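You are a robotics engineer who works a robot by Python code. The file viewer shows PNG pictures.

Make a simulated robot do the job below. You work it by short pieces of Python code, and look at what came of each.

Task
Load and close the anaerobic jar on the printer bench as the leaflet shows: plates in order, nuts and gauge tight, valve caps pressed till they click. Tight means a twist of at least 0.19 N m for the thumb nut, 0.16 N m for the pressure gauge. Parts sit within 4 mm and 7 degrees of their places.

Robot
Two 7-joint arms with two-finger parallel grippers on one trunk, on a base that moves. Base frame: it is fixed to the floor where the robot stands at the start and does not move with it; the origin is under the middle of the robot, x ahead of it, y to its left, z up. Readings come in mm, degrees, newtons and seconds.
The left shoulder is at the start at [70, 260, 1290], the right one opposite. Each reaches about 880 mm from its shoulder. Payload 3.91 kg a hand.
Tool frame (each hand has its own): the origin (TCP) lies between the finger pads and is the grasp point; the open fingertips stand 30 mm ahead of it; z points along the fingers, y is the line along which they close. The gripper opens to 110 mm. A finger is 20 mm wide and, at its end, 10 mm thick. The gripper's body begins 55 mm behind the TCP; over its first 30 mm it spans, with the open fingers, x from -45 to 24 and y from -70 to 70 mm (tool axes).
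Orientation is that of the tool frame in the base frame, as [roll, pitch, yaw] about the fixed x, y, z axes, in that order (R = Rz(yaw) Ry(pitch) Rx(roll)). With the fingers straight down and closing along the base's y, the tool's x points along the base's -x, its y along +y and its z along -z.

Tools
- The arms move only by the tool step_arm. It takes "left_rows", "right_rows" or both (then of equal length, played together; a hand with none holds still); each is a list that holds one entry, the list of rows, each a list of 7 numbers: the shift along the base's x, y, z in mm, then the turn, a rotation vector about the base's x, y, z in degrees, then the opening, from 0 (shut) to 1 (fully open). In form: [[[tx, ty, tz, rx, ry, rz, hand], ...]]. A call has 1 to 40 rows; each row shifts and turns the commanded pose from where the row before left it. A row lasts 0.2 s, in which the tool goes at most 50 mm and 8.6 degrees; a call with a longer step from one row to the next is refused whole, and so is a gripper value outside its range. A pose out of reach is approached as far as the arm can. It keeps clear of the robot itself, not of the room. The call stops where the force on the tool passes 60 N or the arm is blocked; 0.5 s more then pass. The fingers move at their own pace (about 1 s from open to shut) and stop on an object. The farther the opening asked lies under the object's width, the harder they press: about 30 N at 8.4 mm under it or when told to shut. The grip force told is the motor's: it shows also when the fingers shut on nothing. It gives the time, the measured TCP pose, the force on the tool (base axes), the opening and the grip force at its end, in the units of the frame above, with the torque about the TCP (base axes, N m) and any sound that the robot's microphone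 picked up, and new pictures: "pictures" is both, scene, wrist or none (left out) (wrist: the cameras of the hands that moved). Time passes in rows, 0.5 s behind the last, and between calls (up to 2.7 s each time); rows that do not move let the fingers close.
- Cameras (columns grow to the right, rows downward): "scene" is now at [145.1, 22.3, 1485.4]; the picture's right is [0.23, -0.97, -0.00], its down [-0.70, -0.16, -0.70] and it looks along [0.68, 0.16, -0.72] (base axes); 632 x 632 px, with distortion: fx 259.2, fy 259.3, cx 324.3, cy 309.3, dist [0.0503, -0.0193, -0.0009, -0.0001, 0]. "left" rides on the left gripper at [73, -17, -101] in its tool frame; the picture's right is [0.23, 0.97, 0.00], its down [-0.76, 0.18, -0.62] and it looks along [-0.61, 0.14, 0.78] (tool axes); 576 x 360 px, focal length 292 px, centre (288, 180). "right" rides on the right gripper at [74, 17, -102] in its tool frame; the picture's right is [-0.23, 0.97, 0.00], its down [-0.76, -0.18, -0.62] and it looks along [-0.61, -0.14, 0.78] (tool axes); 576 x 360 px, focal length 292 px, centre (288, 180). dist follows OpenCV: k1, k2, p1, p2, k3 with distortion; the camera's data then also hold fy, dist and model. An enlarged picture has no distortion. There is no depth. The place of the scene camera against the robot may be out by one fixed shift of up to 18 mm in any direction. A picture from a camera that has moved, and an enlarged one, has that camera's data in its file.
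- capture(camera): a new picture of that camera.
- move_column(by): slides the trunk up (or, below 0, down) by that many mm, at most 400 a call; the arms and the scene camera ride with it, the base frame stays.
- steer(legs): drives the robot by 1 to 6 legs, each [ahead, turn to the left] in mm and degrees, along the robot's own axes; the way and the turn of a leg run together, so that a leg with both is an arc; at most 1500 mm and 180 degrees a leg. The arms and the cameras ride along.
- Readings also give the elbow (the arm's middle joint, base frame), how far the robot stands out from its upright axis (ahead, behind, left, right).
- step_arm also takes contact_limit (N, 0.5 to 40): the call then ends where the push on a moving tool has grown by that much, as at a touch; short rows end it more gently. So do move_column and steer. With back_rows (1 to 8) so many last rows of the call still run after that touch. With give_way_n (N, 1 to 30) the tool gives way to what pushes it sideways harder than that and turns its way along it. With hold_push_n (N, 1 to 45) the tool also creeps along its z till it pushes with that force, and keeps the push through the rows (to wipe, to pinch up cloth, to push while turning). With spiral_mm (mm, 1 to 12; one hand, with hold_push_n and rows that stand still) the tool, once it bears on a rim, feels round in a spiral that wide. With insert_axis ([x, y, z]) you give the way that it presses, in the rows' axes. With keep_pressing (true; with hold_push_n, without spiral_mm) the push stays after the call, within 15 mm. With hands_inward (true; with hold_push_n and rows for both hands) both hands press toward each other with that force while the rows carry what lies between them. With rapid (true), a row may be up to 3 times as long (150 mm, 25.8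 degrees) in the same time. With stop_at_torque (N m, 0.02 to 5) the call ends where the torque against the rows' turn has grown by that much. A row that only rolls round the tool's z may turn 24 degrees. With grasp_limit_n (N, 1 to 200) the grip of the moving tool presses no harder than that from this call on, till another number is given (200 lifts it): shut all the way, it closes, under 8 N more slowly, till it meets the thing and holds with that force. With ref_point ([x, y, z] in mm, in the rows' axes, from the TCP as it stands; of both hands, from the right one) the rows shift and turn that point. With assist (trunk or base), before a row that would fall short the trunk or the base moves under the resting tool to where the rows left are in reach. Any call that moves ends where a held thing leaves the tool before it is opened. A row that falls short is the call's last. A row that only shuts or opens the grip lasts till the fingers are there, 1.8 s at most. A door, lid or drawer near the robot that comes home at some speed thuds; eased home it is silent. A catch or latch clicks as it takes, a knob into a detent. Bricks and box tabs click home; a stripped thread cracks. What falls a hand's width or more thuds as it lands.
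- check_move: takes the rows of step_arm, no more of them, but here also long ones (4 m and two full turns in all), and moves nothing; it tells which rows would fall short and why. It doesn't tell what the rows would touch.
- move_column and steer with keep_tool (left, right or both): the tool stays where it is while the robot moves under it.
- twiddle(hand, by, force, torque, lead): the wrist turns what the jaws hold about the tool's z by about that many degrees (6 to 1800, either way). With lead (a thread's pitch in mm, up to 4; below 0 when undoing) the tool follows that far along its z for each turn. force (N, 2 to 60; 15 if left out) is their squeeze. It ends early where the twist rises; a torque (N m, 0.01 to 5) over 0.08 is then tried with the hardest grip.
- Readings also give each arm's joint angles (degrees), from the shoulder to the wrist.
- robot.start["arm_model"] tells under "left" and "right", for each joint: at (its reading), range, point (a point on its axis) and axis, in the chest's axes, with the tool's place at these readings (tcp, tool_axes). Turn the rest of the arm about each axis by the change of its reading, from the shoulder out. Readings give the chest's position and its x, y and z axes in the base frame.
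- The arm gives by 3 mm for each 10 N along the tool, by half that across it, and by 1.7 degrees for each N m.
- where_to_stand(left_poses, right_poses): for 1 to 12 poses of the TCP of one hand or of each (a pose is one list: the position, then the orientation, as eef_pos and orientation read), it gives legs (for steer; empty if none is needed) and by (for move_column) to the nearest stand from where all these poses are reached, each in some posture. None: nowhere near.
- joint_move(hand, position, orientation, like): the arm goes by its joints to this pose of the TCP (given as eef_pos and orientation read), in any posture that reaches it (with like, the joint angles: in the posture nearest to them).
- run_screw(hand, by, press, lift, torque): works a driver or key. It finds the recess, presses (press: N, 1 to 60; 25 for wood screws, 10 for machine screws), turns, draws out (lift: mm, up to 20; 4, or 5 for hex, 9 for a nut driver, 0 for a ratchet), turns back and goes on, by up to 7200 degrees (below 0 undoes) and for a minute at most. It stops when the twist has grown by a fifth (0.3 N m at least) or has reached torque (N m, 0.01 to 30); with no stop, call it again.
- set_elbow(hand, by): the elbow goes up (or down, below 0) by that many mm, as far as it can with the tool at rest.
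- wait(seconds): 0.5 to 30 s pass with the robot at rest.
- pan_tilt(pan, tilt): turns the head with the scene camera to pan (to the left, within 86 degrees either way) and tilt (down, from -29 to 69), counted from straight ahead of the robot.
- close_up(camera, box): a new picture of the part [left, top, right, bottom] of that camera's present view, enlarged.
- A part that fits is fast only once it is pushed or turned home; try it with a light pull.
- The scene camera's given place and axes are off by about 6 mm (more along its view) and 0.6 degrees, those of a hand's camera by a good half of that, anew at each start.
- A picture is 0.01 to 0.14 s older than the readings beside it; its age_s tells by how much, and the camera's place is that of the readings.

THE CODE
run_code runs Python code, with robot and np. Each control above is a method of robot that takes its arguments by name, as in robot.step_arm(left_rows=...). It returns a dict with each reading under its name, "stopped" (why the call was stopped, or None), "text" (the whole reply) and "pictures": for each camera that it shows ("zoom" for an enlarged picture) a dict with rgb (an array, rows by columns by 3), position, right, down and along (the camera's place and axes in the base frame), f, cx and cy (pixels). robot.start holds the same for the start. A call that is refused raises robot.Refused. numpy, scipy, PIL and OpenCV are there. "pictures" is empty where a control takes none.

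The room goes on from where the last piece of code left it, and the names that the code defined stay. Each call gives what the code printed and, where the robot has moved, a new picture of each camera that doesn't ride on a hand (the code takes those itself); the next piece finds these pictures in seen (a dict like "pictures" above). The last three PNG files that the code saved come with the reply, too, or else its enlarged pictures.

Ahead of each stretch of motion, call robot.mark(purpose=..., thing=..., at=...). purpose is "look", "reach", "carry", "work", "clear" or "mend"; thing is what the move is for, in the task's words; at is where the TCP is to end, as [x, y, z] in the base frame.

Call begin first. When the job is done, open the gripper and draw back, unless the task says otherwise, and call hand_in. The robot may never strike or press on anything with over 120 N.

Request:
begin()

```text
The code runs in /workdir/runs/start0.
time: 0.0
left_eef_pos: [534.2, 339.0, 1225.3]
left_orientation: [180.0, -0.1, -180.0]
left_wrist_force: [0.5, 0.0, 0.6]
left_wrist_torque: [0.02, 0.03, 0.03]
left_finger_gap: 109.6
left_gripper_force: 0.0
left_joint angles: [130.6, 36.3, -121.3, 93.1, -83.6, 31.4, 139.6]
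left_elbow: [325.0, 462.0, 1485.0]
right_eef_pos: [418.6, -448.6, 1204.6]
right_orientation: [-180.0, -0.1, -180.0]
right_wrist_force: [-0.3, -0.2, -1.1]
right_wrist_torque: [0.02, 0.02, -0.03]
right_finger_gap: 109.8
right_gripper_force: 0.0
right_joint angles: [-21.8, 131.2, 23.8, 116.3, -67.8, 31.5, 139.2]
right_elbow: [192.2, -534.2, 1519.5]
trunk travel left (down, up): [-800.0, 140.0]
robot x, y, heading: [3.9, 4.7, 0.1]
stands out: [589.0, 284.0, 545.0, 621.0]
chest position: [-1.0, -0.6, 1290.0]
chest axes: [[1.0, 0.0, -0.0002], [0.0, 1.0, 0.0001], [0.0002, -0.0001, 1.0]]
head pan, tilt: [13.2, 45.7]
at 0 s; pictures: scene
```

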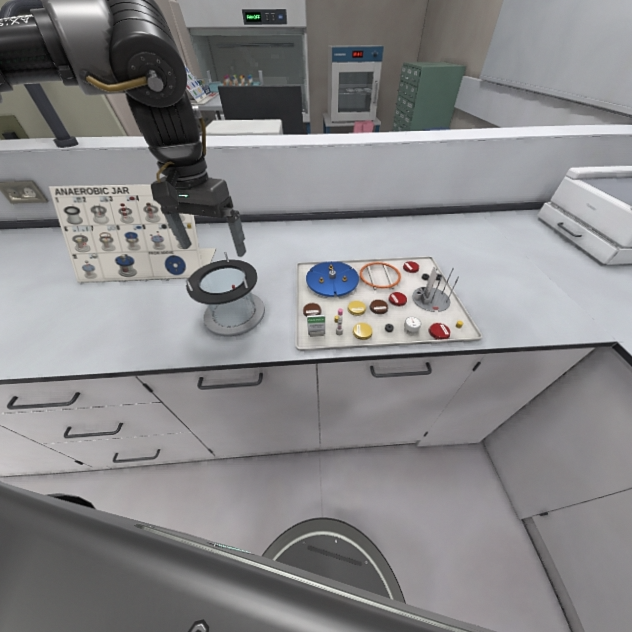

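```python
from PIL import Image
import json
print(robot.start.keys())
print(robot.start['arm_model'])
def sv(p,name):
    Image.fromarray(p['rgb']).save(name)
r=robot.close_up(camera='scene',box=[45,175,215,295]); p=r['pictures']['zoom']; print({k:v for k,v in p.items() if k!='rgb'}, p['rgb'].shape); sv(p,'a.png')
r=robot.close_up(camera='scene',box=[285,245,490,360]); p=r['pictures']['zoom']; sv(p,'b.png')
r=robot.close_up(camera='scene',box=[175,240,285,350]); p=r['pictures']['zoom']; sv(p,'c.png')
```

```text
dict_keys(['stopped', 'text', 'time', 'left_eef_pos', 'left_orientation', 'left_wrist_force', 'left_wrist_torque', 'left_finger_gap', 'left_gripper_force', 'left_joint angles', 'left_elbow', 'right_eef_pos', 'right_orientation', 'right_wrist_force', 'right_wrist_torque', 'right_finger_gap', 'right_gripper_force', 'right_joint angles', 'right_elbow', 'trunk travel left (down, up)', 'robot x, y, heading', 'stands out', 'chest position', 'chest axes', 'head pan, tilt', 'pictures', 'arm_model'])
{'left': {'at': [130.61, 36.26, -121.32, 93.13, -83.65, 31.36, 139.63], 'range': [[-66.0, 170.0], [-23.0, 147.0], [-147.0, 147.0], [2.0, 144.0], [-84.0, 84.0], [-115.0, 115.0], [-172.0, 172.0]], 'point': [[69.8, 187.9, 0.1], [69.8, 260.2, 0.1], [139.3, 327.4, 59.7], [323.8, 462.7, 196.6], [503.5, 312.8, 190.9], [534.3, 338.9, 124.7], [534.3, 338.9, 69.7]], 'axis': [[0.0, -1.0, 0.0001], [-0.651, 0.0, 0.7591], [-0.6121, -0.5915, -0.5249], [0.3227, 0.4191, -0.8487], [-0.6505, -0.5531, -0.5205], [-0.6476, 0.7619, -0.0003], [-0.0002, 0.0002, 1.0]], 'slides': [False, False, False, False, False, False, False], 'tcp': [534.3, 338.8, -65.3], 'tool_axes': [[-1.0, 0.0001, -0.0002], [0.0001, 1.0, -0.0002], [0.0002, -0.0002, -1.0]]}, 'right': {'at': [-21.76, 131.18, 23.76, 116.28, -67.78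, 31.53, 139.17], 'range': [[-66.0, 170.0], [-23.0, 147.0], [-147.0, 147.0], [2.0, 144.0], [-84.0, 84.0], [-115.0, 115.0], [-172.0, 172.0]], 'point': [[69.8, -187.7, 0.1], [69.8, -260.1, 0.1], [97.5, -345.5, 69.5], [192.0, -536.7, 229.7], [387.2, -421.4, 171.2], [417.8, -447.9, 105.1], [417.8, -447.9, 50.1]], 'axis': [[0.0, -1.0, 0.0001], [-0.9288, 0.0, 0.3705], [0.2439, -0.7526, 0.6116], [-0.119, 0.6027, 0.7891], [0.6448, -0.5574, 0.5229], [0.6539, 0.7565, 0.0001], [0.0001, 0.0001, -1.0]], 'slides': [False, False, False, False, False, False, False], 'tcp': [417.9, -447.9, -84.9], 'tool_axes': [[-1.0, 0.0001, -0.0001], [0.0001, 1.0, 0.0001], [0.0001, 0.0001, -1.0]]}}
{'position': array([ 145.1,   22.3, 1485.4]), 'right': array([ 2.286e-01, -9.735e-01, -1.000e-04]), 'down': array([-0.6964, -0.1634, -0.6988]), 'along': array([ 0.6803,  0.1598, -0.7153]), 'f': 1003.3, 'cx': 1047.1, 'cy': 596.9, 'age_s': 0.113} (632, 632, 3)
at 0 s; pictures: a.png, b.png, c.png
```

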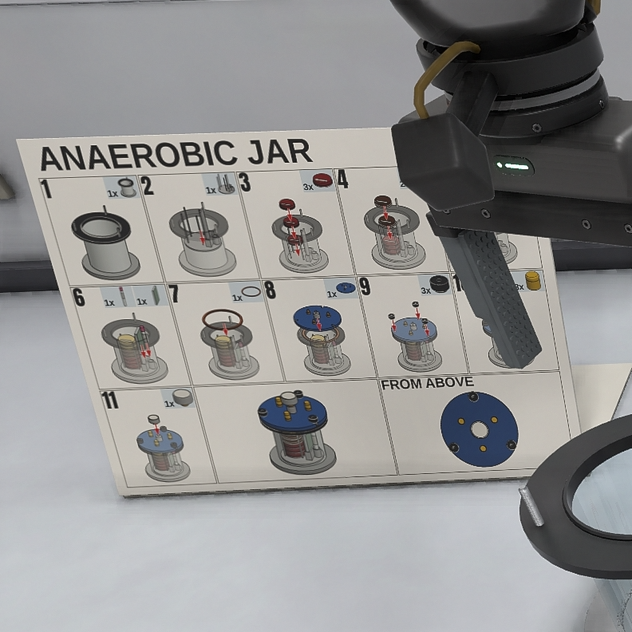

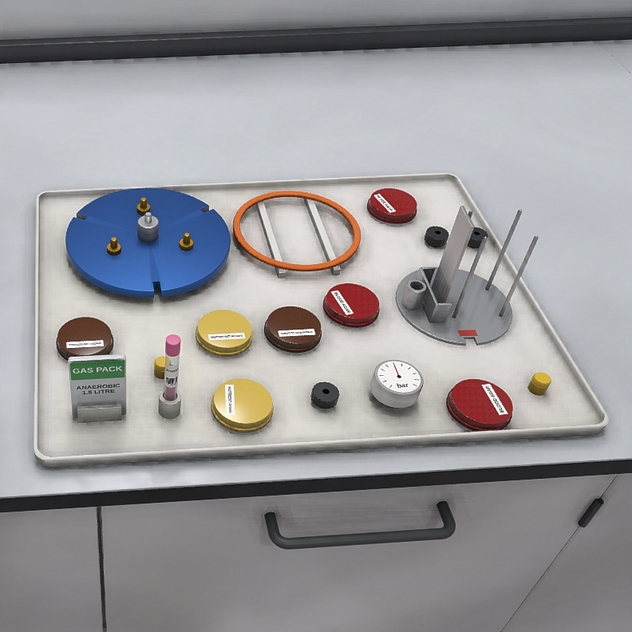

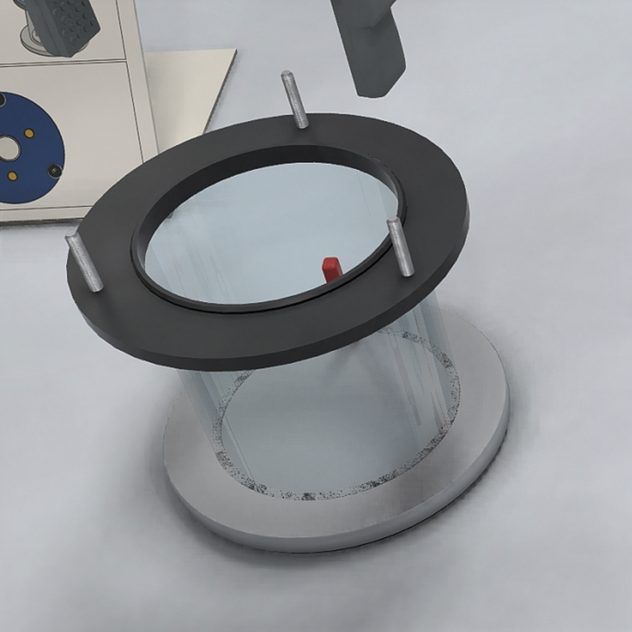

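```python
def zoom(cam,box,name=None):
    r=robot.close_up(camera=cam,box=[int(b) for b in box]); p=r['pictures']['zoom']
    if name: sv(p,name)
    return p
zoom('scene',[55,195,115,255],'a.png')
zoom('scene',[110,192,170,252],'b.png')
zoom('scene',[70,232,130,292],'c.png')
```

```text
at 0 s; pictures: a.png, b.png, c.png
```

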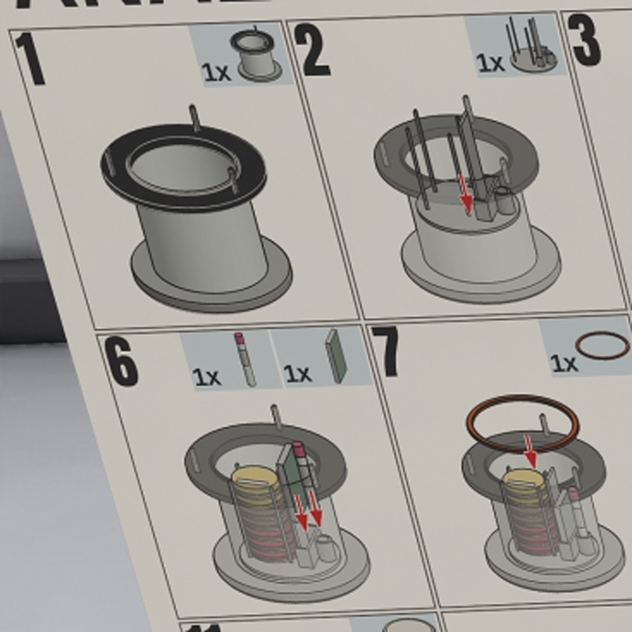

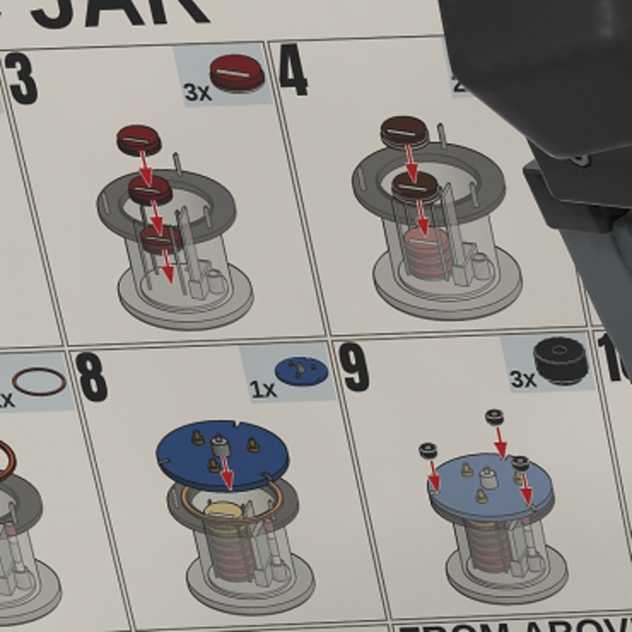

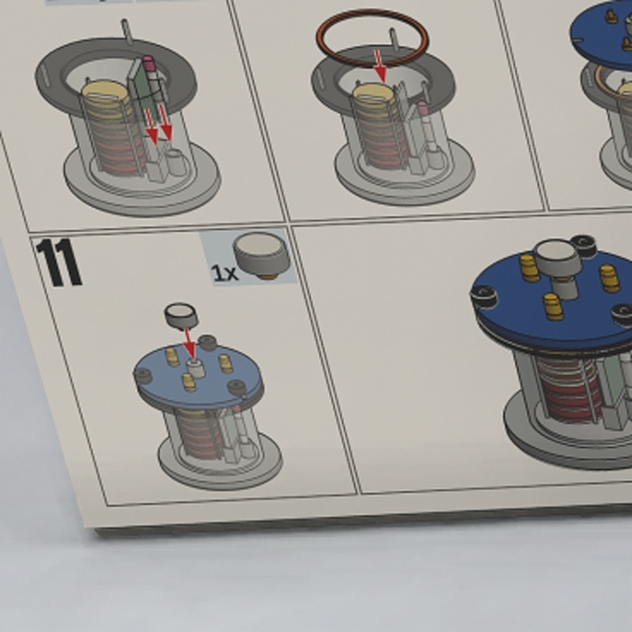

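```python
zoom('scene',[115,228,195,288],'a.png')
p=robot.capture(camera='left')['pictures']['left']; sv(p,'b.png'); print({k:v for k,v in p.items() if k!='rgb'})
p=robot.capture(camera='right')['pictures']['right']; sv(p,'c.png'); print({k:v for k,v in p.items() if k!='rgb'})
```

```text
{'position': array([ 461.7,  321.2, 1326. ]), 'right': array([-2.279e-01,  9.737e-01,  1.000e-04]), 'down': array([0.7604, 0.1779, 0.6246]), 'along': array([ 0.6081,  0.1424, -0.7809]), 'f': 291.7, 'cx': 288.0, 'cy': 180.0, 'age_s': 0.138}
{'position': array([ 344.5, -431.8, 1305.6]), 'right': array([0.2281, 0.9736, 0.0011]), 'down': array([ 0.7619, -0.1792,  0.6224]), 'along': array([ 0.6062, -0.141 , -0.7827]), 'f': 291.7, 'cx': 288.0, 'cy': 180.0, 'age_s': 0.14}
at 0 s; pictures: a.png, b.png, c.png
```

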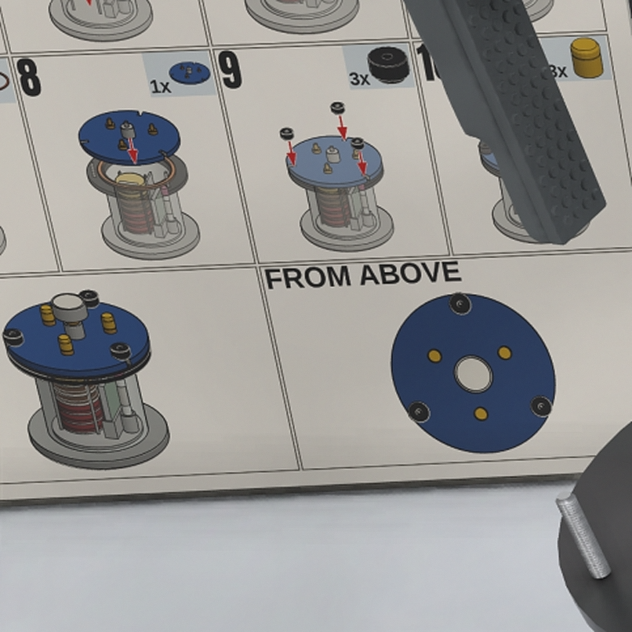

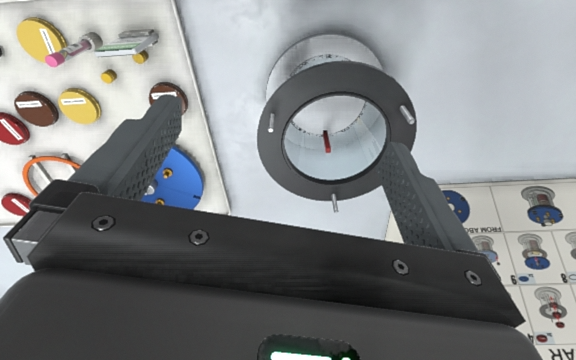

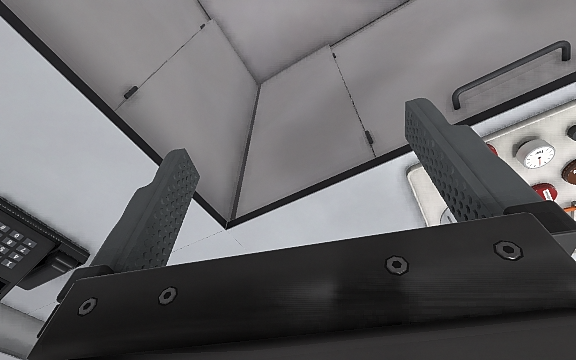

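```python
p=zoom('left',[420,170,576,330]); Image.fromarray(p['rgb'][::-1,::-1]).save('a.png'); print(p['rgb'].shape)
p=zoom('left',[245,20,435,220],'b.png')
p=zoom('left',[0,0,230,230],'c.png')
```

```text
(360, 576, 3)
at 0 s; pictures: a.png, b.png, c.png
```

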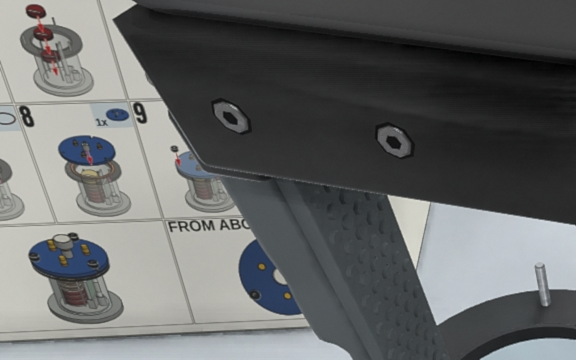

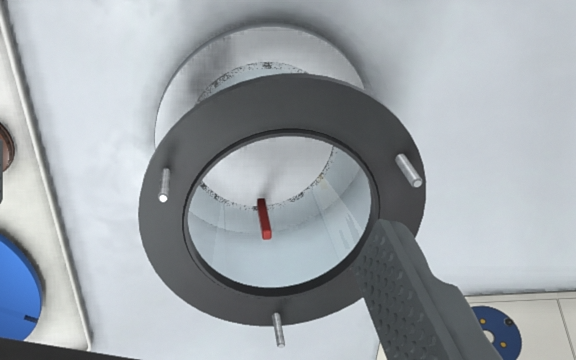

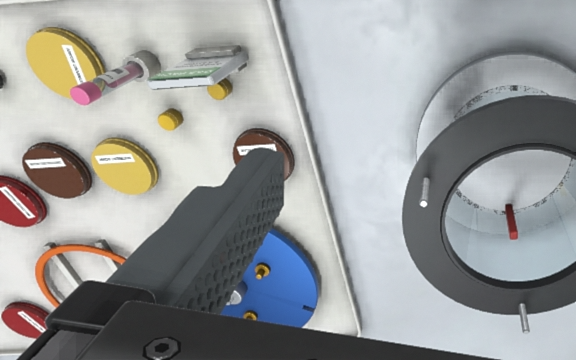

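```python
import cv2, pickle
from scipy.spatial.transform import Rotation as Rot
from scipy.optimize import least_squares
def ray(p,u,v):
    d=p['along']+p['right']*(u-p['cx'])/p['f']+p['down']*(v-p['cy'])/p['f']
    return np.array(p['position'],float), d/np.linalg.norm(d)
def proj(p,X):
    X=np.atleast_2d(X)-p['position']
    z=X@p['along']
    return np.stack([p['cx']+p['f']*(X@p['right'])/z, p['cy']+p['f']*(X@p['down'])/z],-1)
def onz(p,u,v,z):
    o,d=ray(p,u,v); return o+d*(z-o[2])/d[2]
def tri(*obs):
    A=np.zeros((3,3));b=np.zeros(3);rs=[]
    for p,u,v in obs:
        o,d=ray(p,u,v);M=np.eye(3)-np.outer(d,d);A+=M;b+=M@o;rs.append((M,o))
    X=np.linalg.solve(A,b)
    return X,[round(float(np.linalg.norm(M@(X-o))),1) for M,o in rs]
np.set_printoptions(precision=2,suppress=True,linewidth=160)
S={}
S['rack']=zoom('scene',[405,258,470,323],'a.png')
S['lid']=zoom('scene',[300,248,365,313],'b.png')
S['pack']=zoom('scene',[295,290,360,355],'c.png')
print({k:v for k,v in robot.start['pictures']['scene'].items() if k!='rgb'})
```

```text
{'position': array([ 145.1,   22.3, 1485.4]), 'right': array([ 0.23, -0.97, -0.  ]), 'down': array([-0.7 , -0.16, -0.7 ]), 'along': array([ 0.68,  0.16, -0.72]), 'f': 259.2, 'cx': 324.3, 'cy': 309.3, 'fy': 259.3, 'dist': array([ 0.05, -0.02, -0.  , -0.  ,  0.  ]), 'model': 'radial', 'age_s': 0.113}
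at 0 s; pictures: a.png, b.png, c.png
```

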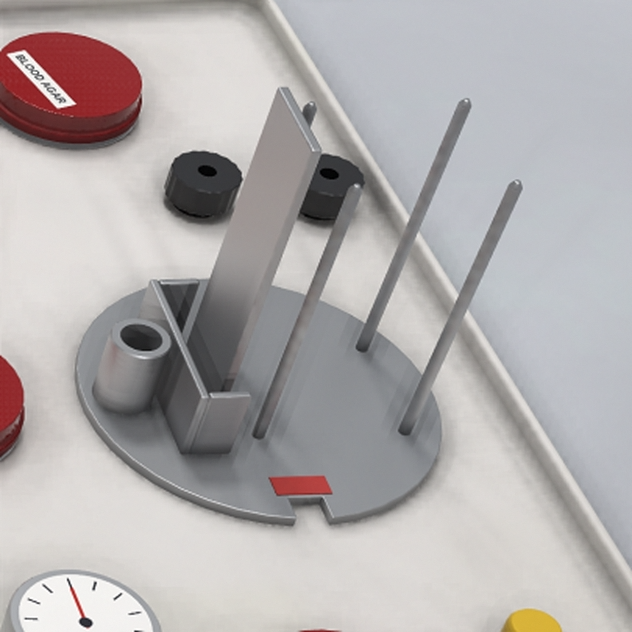

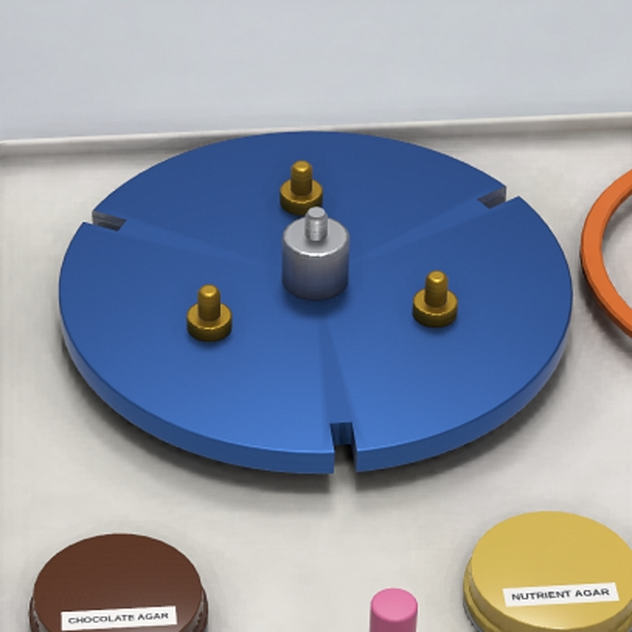

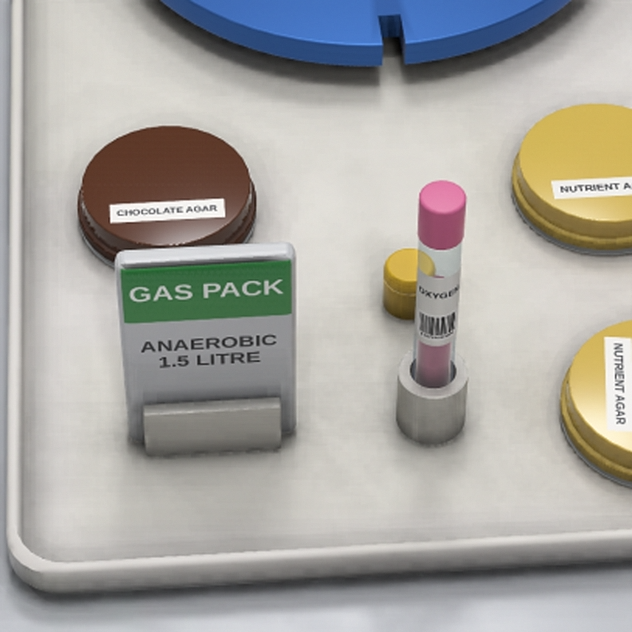

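```python
S['jar']=zoom('scene',[180,247,272,339],'a.png')
L={}
L['jar']=zoom('left',[235,80,435,220],'b.png')
L['jar2']=zoom('left',[260,25,410,165],'c.png')
for k in ['jar','jar2']: print({a:b for a,b in L[k].items() if a!='rgb'})
```

```text
{'position': array([ 461.7,  321.2, 1326. ]), 'right': array([-0.23,  0.97,  0.  ]), 'down': array([0.76, 0.18, 0.62]), 'along': array([ 0.61,  0.14, -0.78]), 'f': 750.2, 'cx': 167.1, 'cy': 257.1, 'age_s': 0.138}
{'position': array([ 461.7,  321.2, 1326. ]), 'right': array([-0.23,  0.97,  0.  ]), 'down': array([0.76, 0.18, 0.62]), 'along': array([ 0.61,  0.14, -0.78]), 'f': 750.2, 'cx': 167.1, 'cy': 398.6, 'age_s': 0.138}
at 0 s; pictures: a.png, b.png, c.png
```

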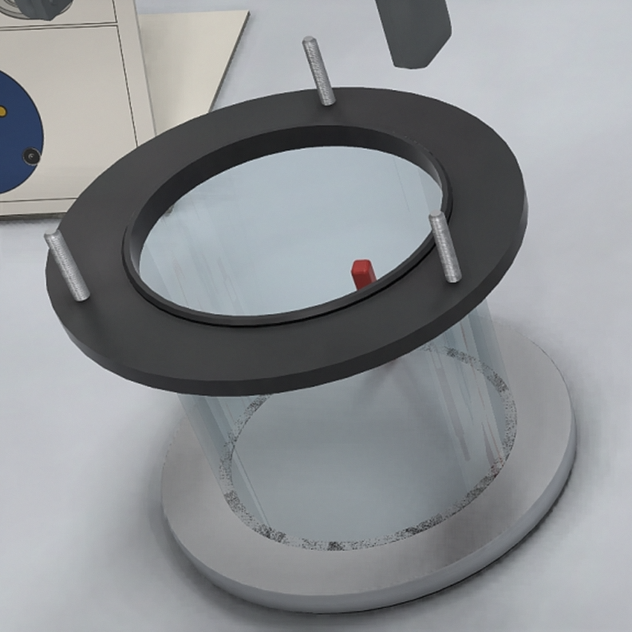

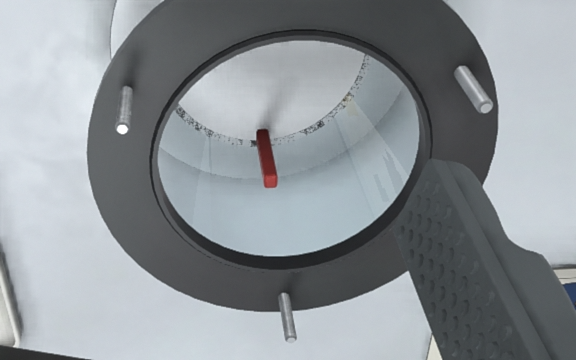

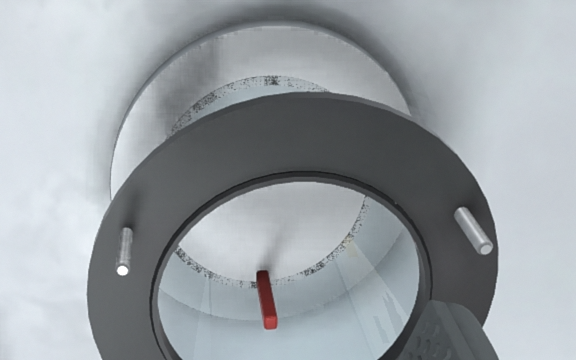

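```python
a,b=S['jar'],L['jar']
for n,(u1,v1),(u2,v2) in [('far top',(309,39),(291,339)),('far base',(328,103),(284,295)),('right top',(436,214),(122,129)),('right base',(453,279),(127,90)),('left top',(52,236),(486,107)),('left base',(82,297),(461,71)),('key top',(361,263),(271,183))]:
    print(n,tri((a,u1,v1),(b,u2,v2)))
L['t1']=zoom('left',[0,10,190,130],'a.png')
S['t1']=zoom('scene',[300,285,400,350],'b.png')
```

```text
far top (array([ 694.48,  437.08, 1070.83]), [1.1, 1.1])
far base (array([ 694.92,  437.95, 1038.56]), [1.1, 1.1])
right top (array([ 602.88,  337.33, 1069.25]), [1.2, 1.2])
right base (array([ 602.05,  337.6 , 1037.99]), [0.9, 0.9])
left top (array([ 565.43,  473.98, 1062.34]), [1.4, 1.4])
left base (array([ 563.84,  471.98, 1034.19]), [1.4, 1.4])
key top (array([674.73, 432.22, 967.03]), [0.7, 0.7])
at 0 s; pictures: a.png, b.png
```

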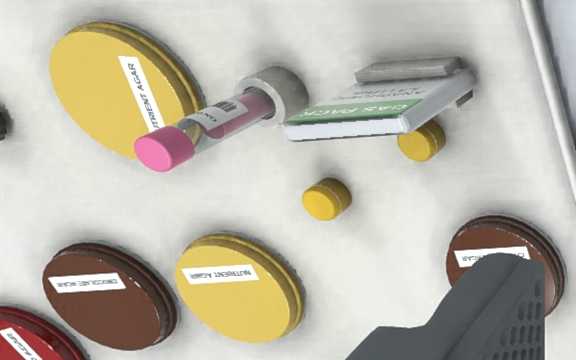

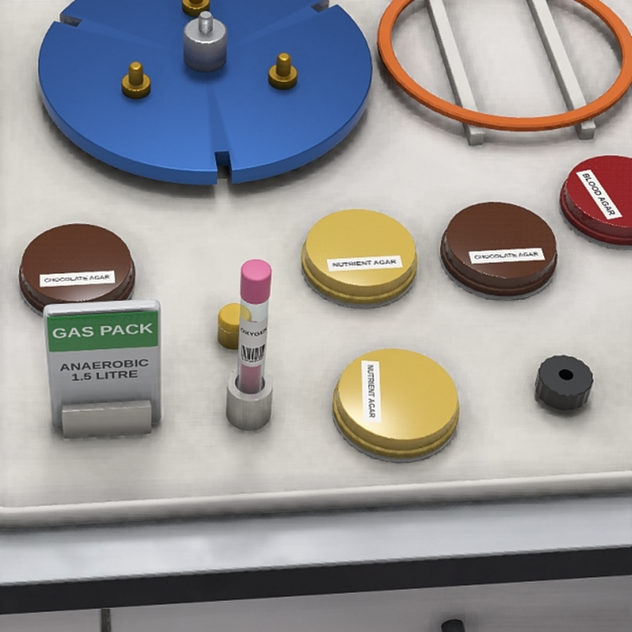

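```python
a,b=S['t1'],L['t1']
for n,(u1,v1),(u2,v2) in [('tube top',(256,271),(157,154)),('pack TL',(44,306),(407,134)),('pack TR',(159,303),(288,135)),('Y near',(396,393),(120,94)),('Y far',(359,248),(233,293)),('B mid',(500,241),(103,302)),('cap',(235,314),(322,203))]:
    print(n,tri((a,u1,v1),(b,u2,v2)))
R={}
R['t']=zoom('right',[400,80,576,230],'a.png')
S['t2']=zoom('scene',[380,285,480,350],'b.png')
S['t3']=zoom('scene',[355,245,440,310],'c.png')
```

```text
tube top (array([617.8 ,  90.13, 993.29]), [0.9, 0.9])
pack TL (array([593.96, 174.86, 977.85]), [0.7, 0.7])
pack TR (array([606.61, 128.92, 976.16]), [0.7, 0.7])
Y near (array([631.59,  25.69, 914.53]), [1.9, 1.9])
Y far (array([719.74,  54.82, 914.75]), [1.4, 1.4])
B mid (array([741.52, -11.96, 913.14]), [1.8, 1.8])
cap (array([661.25, 105.46, 916.  ]), [1.8, 1.8])
at 0 s; pictures: a.png, b.png, c.png
```

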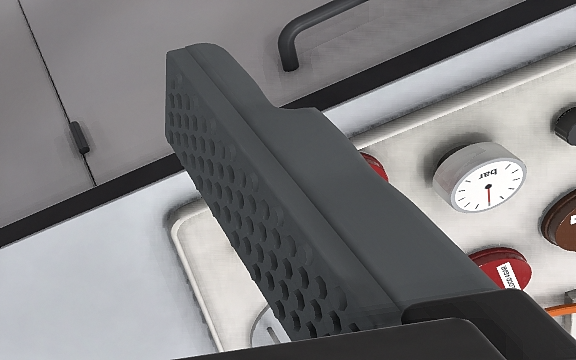

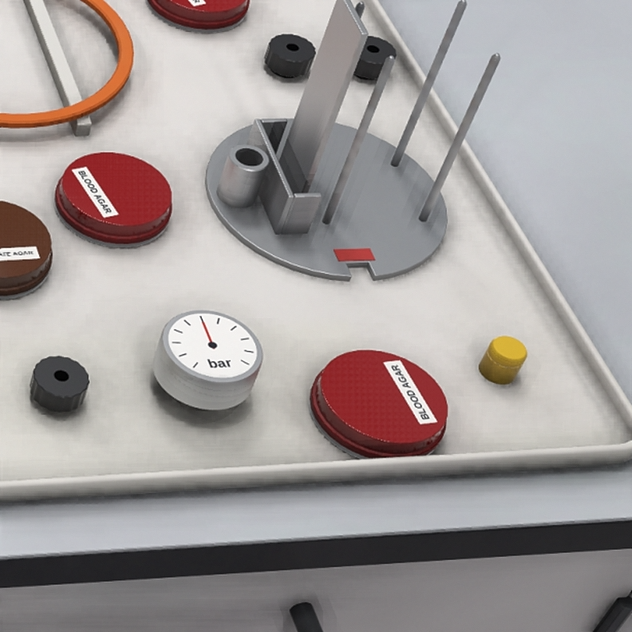

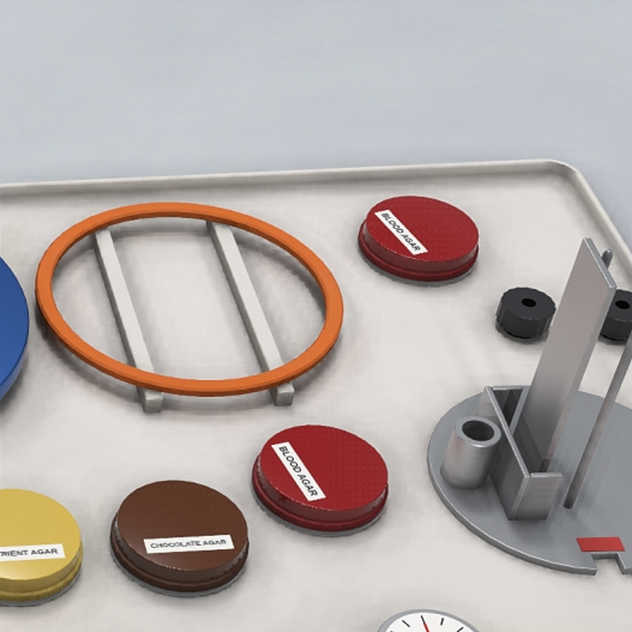

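```python
def circ_fit(P):
    P=np.array(P)[:,:2]; A=np.c_[2*P,np.ones(len(P))]; s=np.linalg.lstsq(A,(P**2).sum(1),rcond=None)[0]
    r=np.sqrt(s[2]+s[0]**2+s[1]**2); return s[:2],r,np.linalg.norm(P-s[:2],axis=1)-r
a=S['rack']
zb=904
base=[(76,365),(100,312),(150,286),(260,286),(350,322),(410,372),(441,432),(420,485),(370,510),(250,514),(180,492),(110,440)]
print(circ_fit([onz(a,u,v,zb) for u,v in base]))
rods={'r1':((259,437),(357,186)),'r2':((404,432),(517,181)),'r3':((362,349),(466,100))}
def height(a,uvb,uvt,zb):
    B=onz(a,*uvb,zb); o,d=ray(a,*uvt); t=((B-o)[:2]@d[:2])/(d[:2]@d[:2]); T=o+t*d; return B,T
for k,(b_,t_) in rods.items(): print(k,height(a,b_,t_,zb))
print('r4',onz(a,311,103,1008))
print('notch',onz(a,293,497,zb),onz(a,325,496,zb),onz(a,296,517,zb),onz(a,332,515,zb))
print('pocket',height(a,(187,452),(207,396),zb),height(a,(230,451),(250,394),zb))
for z in [1010,1020,1030]: print('handle',onz(a,283,88,z),onz(a,316,153,z))
print('tube holder',onz(a,142,337,930))
a=S['jar']
fl=[(46,267),(80,195),(160,132),(250,99),(350,87),(440,101),(500,140),(526,195),(490,280),(400,340),(280,378),(180,378),(90,346)]
print('flange',circ_fit([onz(a,u,v,1037) for u,v in fl]))
inn=[(129,256),(150,205),(220,155),(300,129),(360,126),(420,146),(443,185),(420,245),(350,293),(250,316),(170,302)]
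print('inner',circ_fit([onz(a,u,v,1040) for u,v in inn]))
bs=[(162,480),(180,540),(240,585),(330,598),(430,574),(520,512),(570,445),(574,405),(550,355)]
print('base',circ_fit([onz(a,u,v,910) for u,v in bs]))
a=S['t2']
print('gauge',onz(a,212,345,935),'nut',onz(a,61,375,916),'red',onz(a,380,396,914),'cap',onz(a,507,349,916),'red2',onz(a,115,190,914),'nut',onz(a,291,46,916),onz(a,374,47,916))
a=S['t3']
print('red3',onz(a,420,229,914))
print('oring',circ_fit([onz(a,u,v,912) for u,v in [(43,290),(80,230),(170,208),(270,232),(336,305),(300,367),(215,386),(100,359)]]))
a=S['lid']
print('lid',circ_fit([onz(a,u,v,915) for u,v in [(59,285),(130,180),(310,131),(470,168),(572,280),(520,393),(400,447),(240,443),(110,384)]]))
print('plate',circ_fit([onz(S['t2'],u,v,914) for u,v in [(317,385),(335,357),(372,350),(420,366),(447,408),(425,437),(390,442),(340,425)]]))
```

```text
(array([ 823.55, -172.49]), np.float64(58.01647733920564), array([-0.32,  0.56,  0.96,  0.14, -1.28, -1.12,  1.15,  1.12, -0.38, -0.39,  0.19, -0.68]))
r1 (array([ 803.14, -173.18,  904.  ]), array([ 803.48, -172.03, 1008.12]))
r2 (array([ 816.46, -219.66,  904.  ]), array([ 816.78, -218.78, 1008.21]))
r3 (array([ 855.58, -209.37,  904.  ]), array([ 855.92, -208.32, 1007.85]))
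r4 [ 843.1  -161.31 1008.  ]
notch [ 777.05 -182.41  904.  ] [ 779.86 -192.41  904.  ] [ 768.01 -182.81  904.  ] [ 771.55 -194.01  904.  ]
pocket (array([ 790.51, -149.99,  904.  ]), array([ 790.61, -149.6 ,  928.9 ])) (array([ 794.19, -163.65,  904.  ]), array([ 794.4 , -162.9 ,  929.17]))
handle [ 846.2  -152.56 1010.  ] [ 814.59 -160.42 1010.  ]
handle [ 831.45 -148.88 1020.  ] [ 800.51 -156.58 1020.  ]
handle [ 816.7  -145.21 1030.  ] [ 786.43 -152.74 1030.  ]
tube holder [ 813.48 -129.64  930.  ]
flange (array([619.79, 415.83]), np.float64(90.98424950104237), array([ 0.07, -0.18,  0.91,  0.3 , -0.11, -0.31, -1.29,  0.23,  1.43, -0.35,  0.38, -0.46, -0.64]))
inner (array([619.66, 414.87]), np.float64(58.82963891771604), array([ 2.01, -0.65, -2.98, -0.68,  1.52,  1.99,  0.05, -1.31, -1.32,  0.02,  1.14]))
base (array([622.15, 417.2 ]), np.float64(89.35837785632852), array([-0.76, -0.44,  0.95,  1.44, -0.1 , -2.88,  0.54,  0.84,  0.34]))
gauge [ 676.9  -109.91  935.  ] nut [661.51 -48.84 916.  ] red [ 683.22 -187.23  914.  ] cap [ 723.28 -244.41  916.  ] red2 [792.05 -68.26 914.  ] nut [ 928.21 -157.04  916.  ] [ 937.62 -200.94  916.  ]
red3 [ 977.34 -109.04  914.  ]
oring (array([903.27,  -3.08]), np.float64(67.96029188132104), array([ 0.72, -0.27,  0.11, -0.59,  0.48,  0.6 , -0.92, -0.17]))
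lid (array([847.8 , 157.93]), np.float64(91.673625869263), array([ 0.65, -0.09,  0.38, -0.97,  0.49,  0.13,  0.58, -0.99, -0.21]))
plate (array([ 683.9 , -187.78]), np.float64(27.297922258392834), array([ 0.11, -0.93, -0.43,  1.05,  0.36, -1.  , -0.65,  1.4 ]))
at 0 s; pictures: none, as the robot has not moved
```

```python
import time
S['grip']=zoom('scene',[135,145,260,270],'a.png')
def ori(yaw): return [180,0,((yaw+180)%360)-180]
poses=[[830,-157,1000]+ori(197),[977,-109,940]+ori(285),[937,-201,940]+ori(285),[723,-244,940]+ori(285),[615,434,1100]+ori(286),[620,416,1200]+ori(16),[564,472,1100]+ori(286),[695,438,1100]+ori(286),[848,158,950]+ori(285)]
r=robot.where_to_stand(right_poses=poses); print(r['text'])
a=S['t2']
s0=robot.start['pictures']['scene']
def sray(p,u,v):
    K=np.array([[p['f'],0,p['cx']],[0,p['fy'],p['cy']],[0,0,1]])
    x,y=cv2.undistortPoints(np.array([[[u,v]]],float),K,np.array(p['dist']))[0,0]
    d=p['along']+p['right']*x+p['down']*y
    return p['position'],d/np.linalg.norm(d)
def sonz(p,u,v,z):
    o,d=sray(p,u,v); return o+d*(z-o[2])/d[2]
for uv in [(5,379),(300,361),(600,342),(630,357)]: print(sonz(s0,*uv,900))
for uv in [(100,468),(320,447),(480,441),(524,520)]: print('floor',sonz(s0,*uv,0),sonz(s0,*uv,100))
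print('base',sonz(s0,330,518,300),sonz(s0,330,518,200))
```

```text
legs: [[225.0, 0.0], [0.0, 60.0]]
by: 0.0
[291.82 856.01 900.  ]
[501.61 171.91 900.  ]
[ 751.51 -609.04  900.  ]
[ 713.68 -661.41  900.  ]
floor [ 242.62 1178.04    0.  ] [ 236.05 1100.23  100.  ]
floor [571.58 145.69   0.  ] [542.87 137.39 100.  ]
floor [ 799.38 -667.6    -0.  ] [ 755.34 -621.16  100.  ]
floor [ 498.66 -794.69    0.  ] [ 474.85 -739.69  100.  ]
base [273.03  31.74 300.  ] [283.83  32.53 200.  ]
at 0 s; pictures: scene, a.png
```

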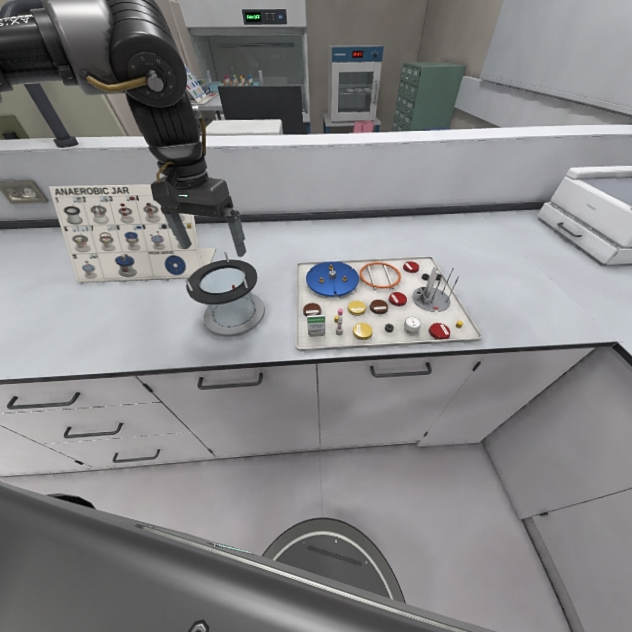

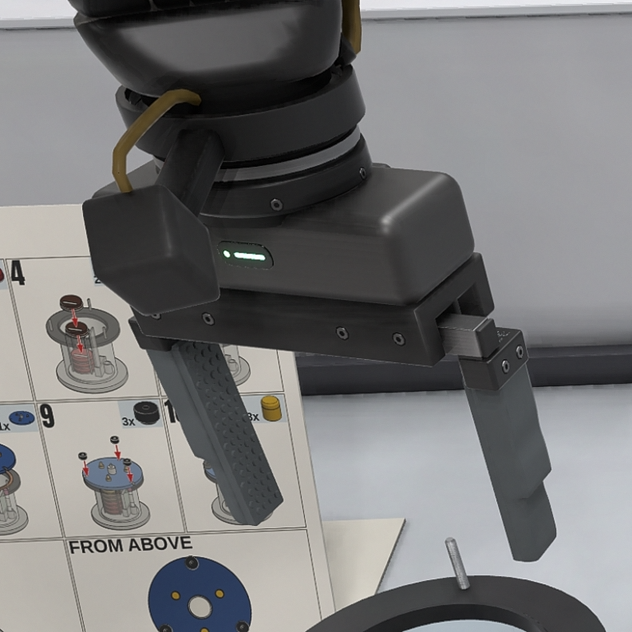

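```python
AM=robot.start['arm_model']
def fk(hand,q,pts=False):
    m=AM[hand]; Rm=np.eye(3); t=np.zeros(3); P=[];A=[]
    for i in range(7):
        ax=np.array(m['axis'][i]);ax/=np.linalg.norm(ax);p=np.array(m['point'][i])
        P.append(Rm@p+t);A.append(Rm@ax)
        Ri=Rot.from_rotvec(ax*np.radians(q[i]-m['at'][i])).as_matrix()
        t=t+Rm@(p-Ri@p); Rm=Rm@Ri
    tcp=Rm@np.array(m['tcp'])+t; Rt=Rm@np.array(m['tool_axes']).T
    return (tcp,Rt,np.array(P)) if pts else (tcp,Rt)
def Rori(o): return Rot.from_euler('xyz',o,degrees=True).as_matrix()
def ik(hand,pos,Rt,stand,q0,w=0.01):
    x,y,h,cz=stand; Rb=Rot.from_euler('z',h,degrees=True).as_matrix()
    p=Rb.T@(np.array(pos)-[x,y,cz]); Rr=Rb.T@Rt
    rg=np.array(AM[hand]['range']); mid=rg.mean(1); half=(rg[:,1]-rg[:,0])/2
    def f(q):
        t,Rm=fk(hand,q)
        return np.r_[t-p,np.degrees(Rot.from_matrix(Rm@Rr.T).as_rotvec())*3,((q-mid)/half)**3*1.0]
    s=least_squares(f,np.clip(q0,rg[:,0]+1,rg[:,1]-1),bounds=(rg[:,0],rg[:,1]),max_nfev=60)
    return s.x,np.linalg.norm(s.fun[:6])
q0=np.array(AM['right']['at'])
tests=[('rack',[830,-157,1000],197),('rackup',[830,-157,1200],240),('jar rack',[620,416,1200],377),('jar rack2',[620,416,1010],377),('red3',[977,-109,940],287),('red3',[977,-109,940],360),('nut',[937,-201,940],287),('cap',[723,-244,940],287),('jarplate',[615,434,985],287),('stud',[564,472,1090],287),('stud',[695,438,1090],287),('stud',[695,438,1090],400),('lid',[848,158,950],287),('pack',[600,152,980],287)]
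for stand in [(205,45,25,1290),(200,60,33,1290),(190,75,42,1290)]:
    print(stand); q=q0
    for n,p,yw in tests:
        q,e=ik('right',p,Rori(ori(yw)),stand,q); _,_,P=fk('right',q,True)
        print('  ',n,yw,np.round(q),round(e,1),np.round(P[3]))
```

```text
(205, 45, 25, 1290)
   rack 197 [-58. 132.  27. 105. -49.  12. 148.] 0.0 [ 309. -530.  119.]
   rackup 240 [-31. 138.  24. 103. -63.  34. 100.] 0.0 [ 244. -504.  234.]
   jar rack 377 [-66. 147.  77. 119. -31.   7.  14.] 237.3 [ 378. -441.  130.]
   jar rack2 377 [-66. 147.  57. 123. -20.  -1.   6.] 283.7 [ 380. -444.  120.]
   red3 287 [-66. 147.  12.  81. -19.  21.  62.] 51.5 [ 375. -461.  103.]
   red3 360 [-66. 147.  12.  81. -19.  21. -11.] 51.6 [ 375. -461.  103.]
   nut 287 [-66. 147.  -1.  81. -12.  26.  61.] 15.2 [ 372. -467.  101.]
   cap 287 [-52. 120.   8. 122. -41.  -6.  53.] 0.0 [ 239. -587.   95.]
   jarplate 287 [-66. 147.  55. 123. -18.  -2.  95.] 308.5 [ 380. -445.  119.]
   stud 287 [-66. 147.  67. 125. -21.   1. 103.] 312.1 [ 379. -442.  124.]
   stud 287 [-66. 147.  64. 115. -23.   3.  94.] 267.5 [ 379. -443.  123.]
   stud 400 [-66. 147.  64. 115. -23.   3. -19.] 267.5 [ 379. -443.  123.]
   lid 287 [-66. 147.  38. 104. -26.   5.  77.] 126.3 [ 379. -450.  111.]
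   pack 287 [-66. 147.  48. 133. -32.  -4.  98.] 115.6 [ 380. -447.  115.]
(200, 60, 33, 1290)
   rack 197 [-45. 121.  13. 110. -50.   9. 144.] 0.0 [ 230. -583.  120.]
   rackup 240 [-16. 132.   6. 109. -62.  33.  98.] 0.0 [ 169. -538.  239.]
   jar rack 377 [-66. 147.  79. 115. -41.  11.  19.] 176.0 [ 377. -441.  130.]
   jar rack2 377 [-66. 147.  55. 120. -24.   0.  11.] 218.6 [ 380. -445.  119.]
   red3 287 [-66. 144.  -2.  78. -12.  28.  66.] 20.2 [ 362. -482.   96.]
   red3 360 [-66. 144.  -2.  78. -12.  28.  -7.] 20.2 [ 362. -482.   96.]
   nut 287 [-64. 128.   9.  79. -32.  25.  45.] 0.0 [ 298. -554.   75.]
   cap 287 [-16. 104. -22. 124. -50.  -8.  46.] 0.0 [ 120. -630.   69.]
   jarplate 287 [  97.  -21. -120.   55.  -66.   24.   95.] 0.0 [ 413. -101.   29.]
   stud 287 [ 106.  -23. -106.   54.  -76.   23.   95.] 14.3 [396. -85.  82.]
   stud 287 [ 110.  -23. -138.   45.  -57.   51.   91.] 0.0 [399. -96.  93.]
   stud 400 [ 110.  -23. -139.   45.  -57.   51.  -21.] 0.0 [399. -96.  94.]
   lid 287 [  95.   26. -119.   78.  -65.   10.   69.] 0.0 [ 422. -402.   19.]
   pack 287 [ 103.   16. -120.  128.  -62.   -5.  123.] 0.0 [ 435. -340.   69.]
(190, 75, 42, 1290)
   rack 197 [-14. 110. -18. 111. -53.   7. 138.] 0.0 [ 127. -618.  112.]
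   rackup 240 [  4. 131. -19. 111. -61.  33.  93.] 0.0 [  84. -552.  242.]
   jar rack 377 [-66. 147.  82. 111. -57.  15.  22.] 113.2 [ 377. -440.  132.]
   jar rack2 377 [-66. 147.  53. 117. -30.   2.  17.] 148.1 [ 380. -446.  117.]
   red3 287 [-65. 127.   5.  73. -29.  30.  50.] 0.0 [ 289. -563.   69.]
   red3 360 [-65. 127.   5.  73. -29.  30. -22.] 0.0 [ 289. -562.   69.]
   nut 287 [-51. 114.  -2.  80. -37.  23.  38.] 0.0 [ 207. -607.   71.]
   cap 287 [ 15. 111. -69. 123. -35.  -6.  39.] 0.0 [  52. -623.  109.]
   jarplate 287 [  99.   -3. -118.   76.  -64.   16.  105.] 0.0 [ 443. -211.   47.]
   stud 287 [ 113.  -12. -118.   73.  -64.   31.  111.] 0.0 [ 412. -156.  127.]
   stud 287 [ 111.   -2. -125.   66.  -65.   33.   94.] 0.0 [ 428. -220.  119.]
   stud 400 [ 111.   -2. -126.   66.  -64.   34.  -19.] 0.0 [ 428. -220.  120.]
   lid 287 [  97.   43. -119.   89.  -66.    5.   71.] 0.0 [ 364. -499.   19.]
   pack 287 [ 104.   28. -124.  138.  -63.  -11.  129.] 0.0 [ 409. -416.   67.]
at 0 s; pictures: none, as the robot has not moved
```

```python
qg=np.array([110,40,-120,90,-65,20,80.])
tests=[('rack',[830,-157,1000],197),('rack',[830,-157,1000],377),('rackup',[830,-157,1200],240),('jar rack',[620,416,1200],377),('jar rack2',[620,416,1010],377),('red3',[977,-109,940],287),('red3',[977,-109,1050],287),('nut',[937,-201,940],287),('cap',[723,-244,940],287),('red1',[683,-187,940],287),('jarplate',[615,434,985],287),('stud',[564,472,1090],287),('stud',[695,438,1090],287),('stud',[695,438,1160],400),('lid',[848,158,950],287),('pack',[600,152,980],287),('pack',[600,152,1130],287)]
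for stand in [(200,60,33,1290),(190,75,42,1290),(185,95,42,1290),(185,95,50,1290)]:
    print(stand); q=qg
    for n,p,yw in tests:
        q,e=ik('right',p,Rori(ori(yw)),stand,qg); _,_,P=fk('right',q,True)
        print('  ',n,yw,np.round(q),round(e,1),np.round(P[3]))
    for p,yw in [([560,480,1000],120),([520,520,1150],120)]:
        q,e=ik('left',p,Rori(ori(yw)),stand,qg); print('  L',np.round(q),round(e,1))
```

```text
(200, 60, 33, 1290)
   rack 197 [ 109.   74. -120.  107.  -77.    2.  138.] 0.0 [ 200. -616.   28.]
   rack 377 [ 110.   74. -121.  107.  -77.    2.  -42.] 0.0 [ 200. -615.   30.]
   rackup 240 [ 154.   62. -147.  107.  -84.   25.   96.] 15.3 [ 177. -585.  164.]
   jar rack 377 [ 127.  -18. -125.   65.  -60.   51.   11.] 0.0 [ 362. -118.  197.]
   jar rack2 377 [ 102.  -17. -119.   64.  -65.   24.    9.] 0.0 [ 420. -126.   58.]
   red3 287 [  91.   50. -117.   57.  -68.   15.   26.] 0.0 [ 336. -531.   -8.]
   red3 287 [ 110.   50. -130.   64.  -73.   22.   29.] 0.0 [ 324. -533.   72.]
   nut 287 [  92.   65. -114.   70.  -69.    8.   22.] 0.0 [ 254. -592.   -6.]
   cap 287 [ 12.  96. -40. 123. -64. -10.  44.] 0.1 [  89. -639.   22.]
   red1 287 [ 68.  87. -89. 134. -75. -16.  62.] 0.0 [ 119. -636.  -20.]
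   jarplate 287 [  97.  -21. -120.   55.  -66.   24.   95.] 0.0 [ 413. -101.   29.]
   stud 287 [ 106.  -23. -106.   54.  -76.   23.   95.] 14.3 [396. -85.  82.]
   stud 287 [ 110.  -23. -138.   45.  -57.   51.   91.] 0.0 [399. -96.  93.]
   stud 400 [ 120.  -23. -146.   50.  -44.   62.  -11.] 0.1 [379. -96. 147.]
   lid 287 [  95.   26. -119.   78.  -65.   10.   69.] 0.0 [ 422. -402.   19.]
   pack 287 [ 103.   16. -120.  128.  -62.   -5.  123.] 0.0 [ 435. -340.   69.]
   pack 287 [ 125.   20. -113.  133.  -61.   18.  127.] 0.0 [ 375. -361.  202.]
  L [ 104.   17. -120.   98.  -63.   10.   76.] 0.0
  L [ 126.   24. -123.  105.  -65.   27.   74.] 0.0
(190, 75, 42, 1290)
   rack 197 [ -2. 100. -16. 110. -70.   3. 134.] 0.1 [ 102. -634.   56.]
   rack 377 [ -3. 100. -16. 110. -69.   4. -46.] 0.1 [ 103. -634.   59.]
   rackup 240 [ 153.   72. -147.  102.  -84.   18.   95.] 117.7 [ 154. -614.  110.]
   jar rack 377 [ 128.   -2. -122.   82.  -63.   42.   18.] 0.0 [ 379. -222.  217.]
   jar rack2 377 [ 104.   -0. -119.   82.  -63.   17.   18.] 0.0 [ 441. -230.   75.]
   red3 287 [  91.   67. -114.   63.  -70.   11.   23.] 0.0 [ 247. -596.  -10.]
   red3 287 [ 116.   66. -131.   67.  -79.   16.   24.] 0.0 [ 235. -597.   59.]
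   nut 287 [  84.   81. -103.   71.  -72.    5.   16.] 0.0 [ 158. -629.  -15.]
   cap 287 [ 33. 109. -78. 122. -44.  -7.  37.] 0.0 [  23. -627.   85.]
   red1 287 [ 26. 105. -69. 134. -49. -16.  51.] 0.0 [  49. -633.   69.]
   jarplate 287 [  99.   -3. -118.   76.  -64.   16.  105.] 0.0 [ 443. -211.   47.]
   stud 287 [ 113.  -12. -118.   73.  -64.   31.  111.] 0.0 [ 412. -156.  127.]
   stud 287 [ 111.   -2. -125.   66.  -65.   33.   94.] 0.0 [ 428. -220.  119.]
   stud 400 [ 119.   -4. -129.   65.  -64.   44.  -19.] 0.0 [ 407. -210.  168.]
   lid 287 [  97.   43. -119.   89.  -66.    5.   71.] 0.0 [ 364. -499.   19.]
   pack 287 [ 104.   28. -124.  138.  -63.  -11.  129.] 0.0 [ 409. -416.   67.]
   pack 287 [ 129.   32. -117.  143.  -61.   16.  133.] 0.0 [ 339. -436.  202.]
  L [ 103.    2. -119.   85.  -63.   15.   71.] 0.0
  L [ 123.   10. -121.   94.  -63.   31.   70.] 0.0
(185, 95, 42, 1290)
   rack 197 [  9. 100. -27. 107. -70.   4. 130.] 0.0 [  89. -635.   55.]
   rack 377 [ 13.  98. -29. 107. -72.   3. -50.] 0.0 [  87. -637.   45.]
   rackup 240 [ 152.   73. -147.   96.  -84.   18.   88.] 131.0 [ 152. -617.   99.]
   jar rack 377 [ 128.    2. -121.   87.  -62.   40.   20.] 0.0 [ 377. -244.  222.]
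   jar rack2 377 [ 104.    3. -119.   87.  -63.   16.   20.] 0.0 [ 441. -251.   79.]
   red3 287 [  90.   67. -113.   60.  -70.   12.   19.] 0.0 [ 241. -599.  -12.]
   red3 287 [ 116.   67. -131.   64.  -79.   16.   20.] 0.0 [ 230. -600.   57.]
   nut 287 [  83.   81. -102.   68.  -72.    6.   12.] 0.0 [ 155. -630.  -16.]
   cap 287 [ 32. 111. -80. 120. -42.  -5.  34.] 0.0 [  18. -625.   92.]
   red1 287 [ 31. 107. -75. 132. -47. -14.  46.] 0.0 [  33. -630.   76.]
   jarplate 287 [ 100.   -0. -118.   81.  -64.   14.  107.] 0.0 [ 445. -232.   52.]
   stud 287 [ 113.   -8. -117.   79.  -64.   28.  113.] 0.0 [ 416. -178.  134.]
   stud 287 [ 112.    2. -124.   72.  -65.   31.   95.] 0.0 [ 428. -245.  125.]
   stud 400 [ 120.   -0. -127.   71.  -64.   41.  -18.] 0.0 [ 406. -235.  175.]
   lid 287 [  97.   46. -118.   90.  -66.    4.   69.] 0.0 [ 352. -514.   18.]
   pack 287 [ 104.   31. -125.  141.  -63.  -12.  128.] 0.0 [ 400. -435.   66.]
   pack 287 [ 147.   21. -147.  144.  -35.   13.  127.] 1.8 [ 289. -382.  285.]
  L [ 103.    0. -118.   85.  -63.   15.   73.] 0.0
  L [ 123.    8. -120.   94.  -63.   31.   73.] 0.0
(185, 95, 50, 1290)
   rack 197 [ 30. 112. -63. 111. -55.   7. 130.] 0.0 [  26. -622.  105.]
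   rack 377 [ 27. 112. -61. 111. -53.   7. -50.] 0.0 [  30. -621.  111.]
   rackup 240 [ 143.   78. -147.   75.  -84.   18.   73.] 209.8 [ 147. -627.   59.]
   jar rack 377 [ 130.   12. -122.   97.  -63.   36.   25.] 0.0 [ 368. -315.  229.]
   jar rack2 377 [ 105.   14. -120.   98.  -62.   11.   26.] 0.0 [ 434. -323.   85.]
   red3 287 [  83.   82. -102.   64.  -72.    7.   17.] 0.0 [ 154. -630.  -17.]
   red3 287 [ 138.   80. -147.   68.  -84.   11.   18.] 1.2 [ 144. -630.   44.]
   nut 287 [ 23.  96. -54.  74. -61.  13.  17.] 0.0 [  82. -639.   18.]
   cap 287 [ 20. 118. -93. 120. -18.  -2.  32.] 0.0 [  16. -609.  140.]
   red1 287 [ 26. 116. -91. 132. -26. -14.  39.] 0.0 [   7. -613.  125.]
   jarplate 287 [ 101.   11. -118.   92.  -63.   10.  114.] 0.0 [ 442. -307.   58.]
   stud 287 [ 114.    3. -118.   91.  -63.   24.  121.] 0.0 [ 421. -251.  143.]
   stud 287 [ 114.   14. -124.   84.  -65.   26.  102.] 0.0 [ 418. -329.  135.]
   stud 400 [ 123.   13. -127.   83.  -65.   35.  -12.] 0.0 [ 396. -318.  186.]
   lid 287 [  97.   60. -117.   98.  -69.    0.   71.] 0.0 [ 284. -574.   12.]
   pack 287 [ 115.   32. -147.  144.  -45.  -16.  127.] 10.0 [ 381. -446.  114.]
   pack 287 [ 147.   33. -147.  144.  -44.   21.  126.] 27.2 [ 270. -453.  259.]
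  L [ 101.  -11. -118.   73.  -64.   19.   65.] 0.0
  L [ 122.   -3. -120.   84.  -62.   35.   67.] 0.0
at 0 s; pictures: none, as the robot has not moved
```

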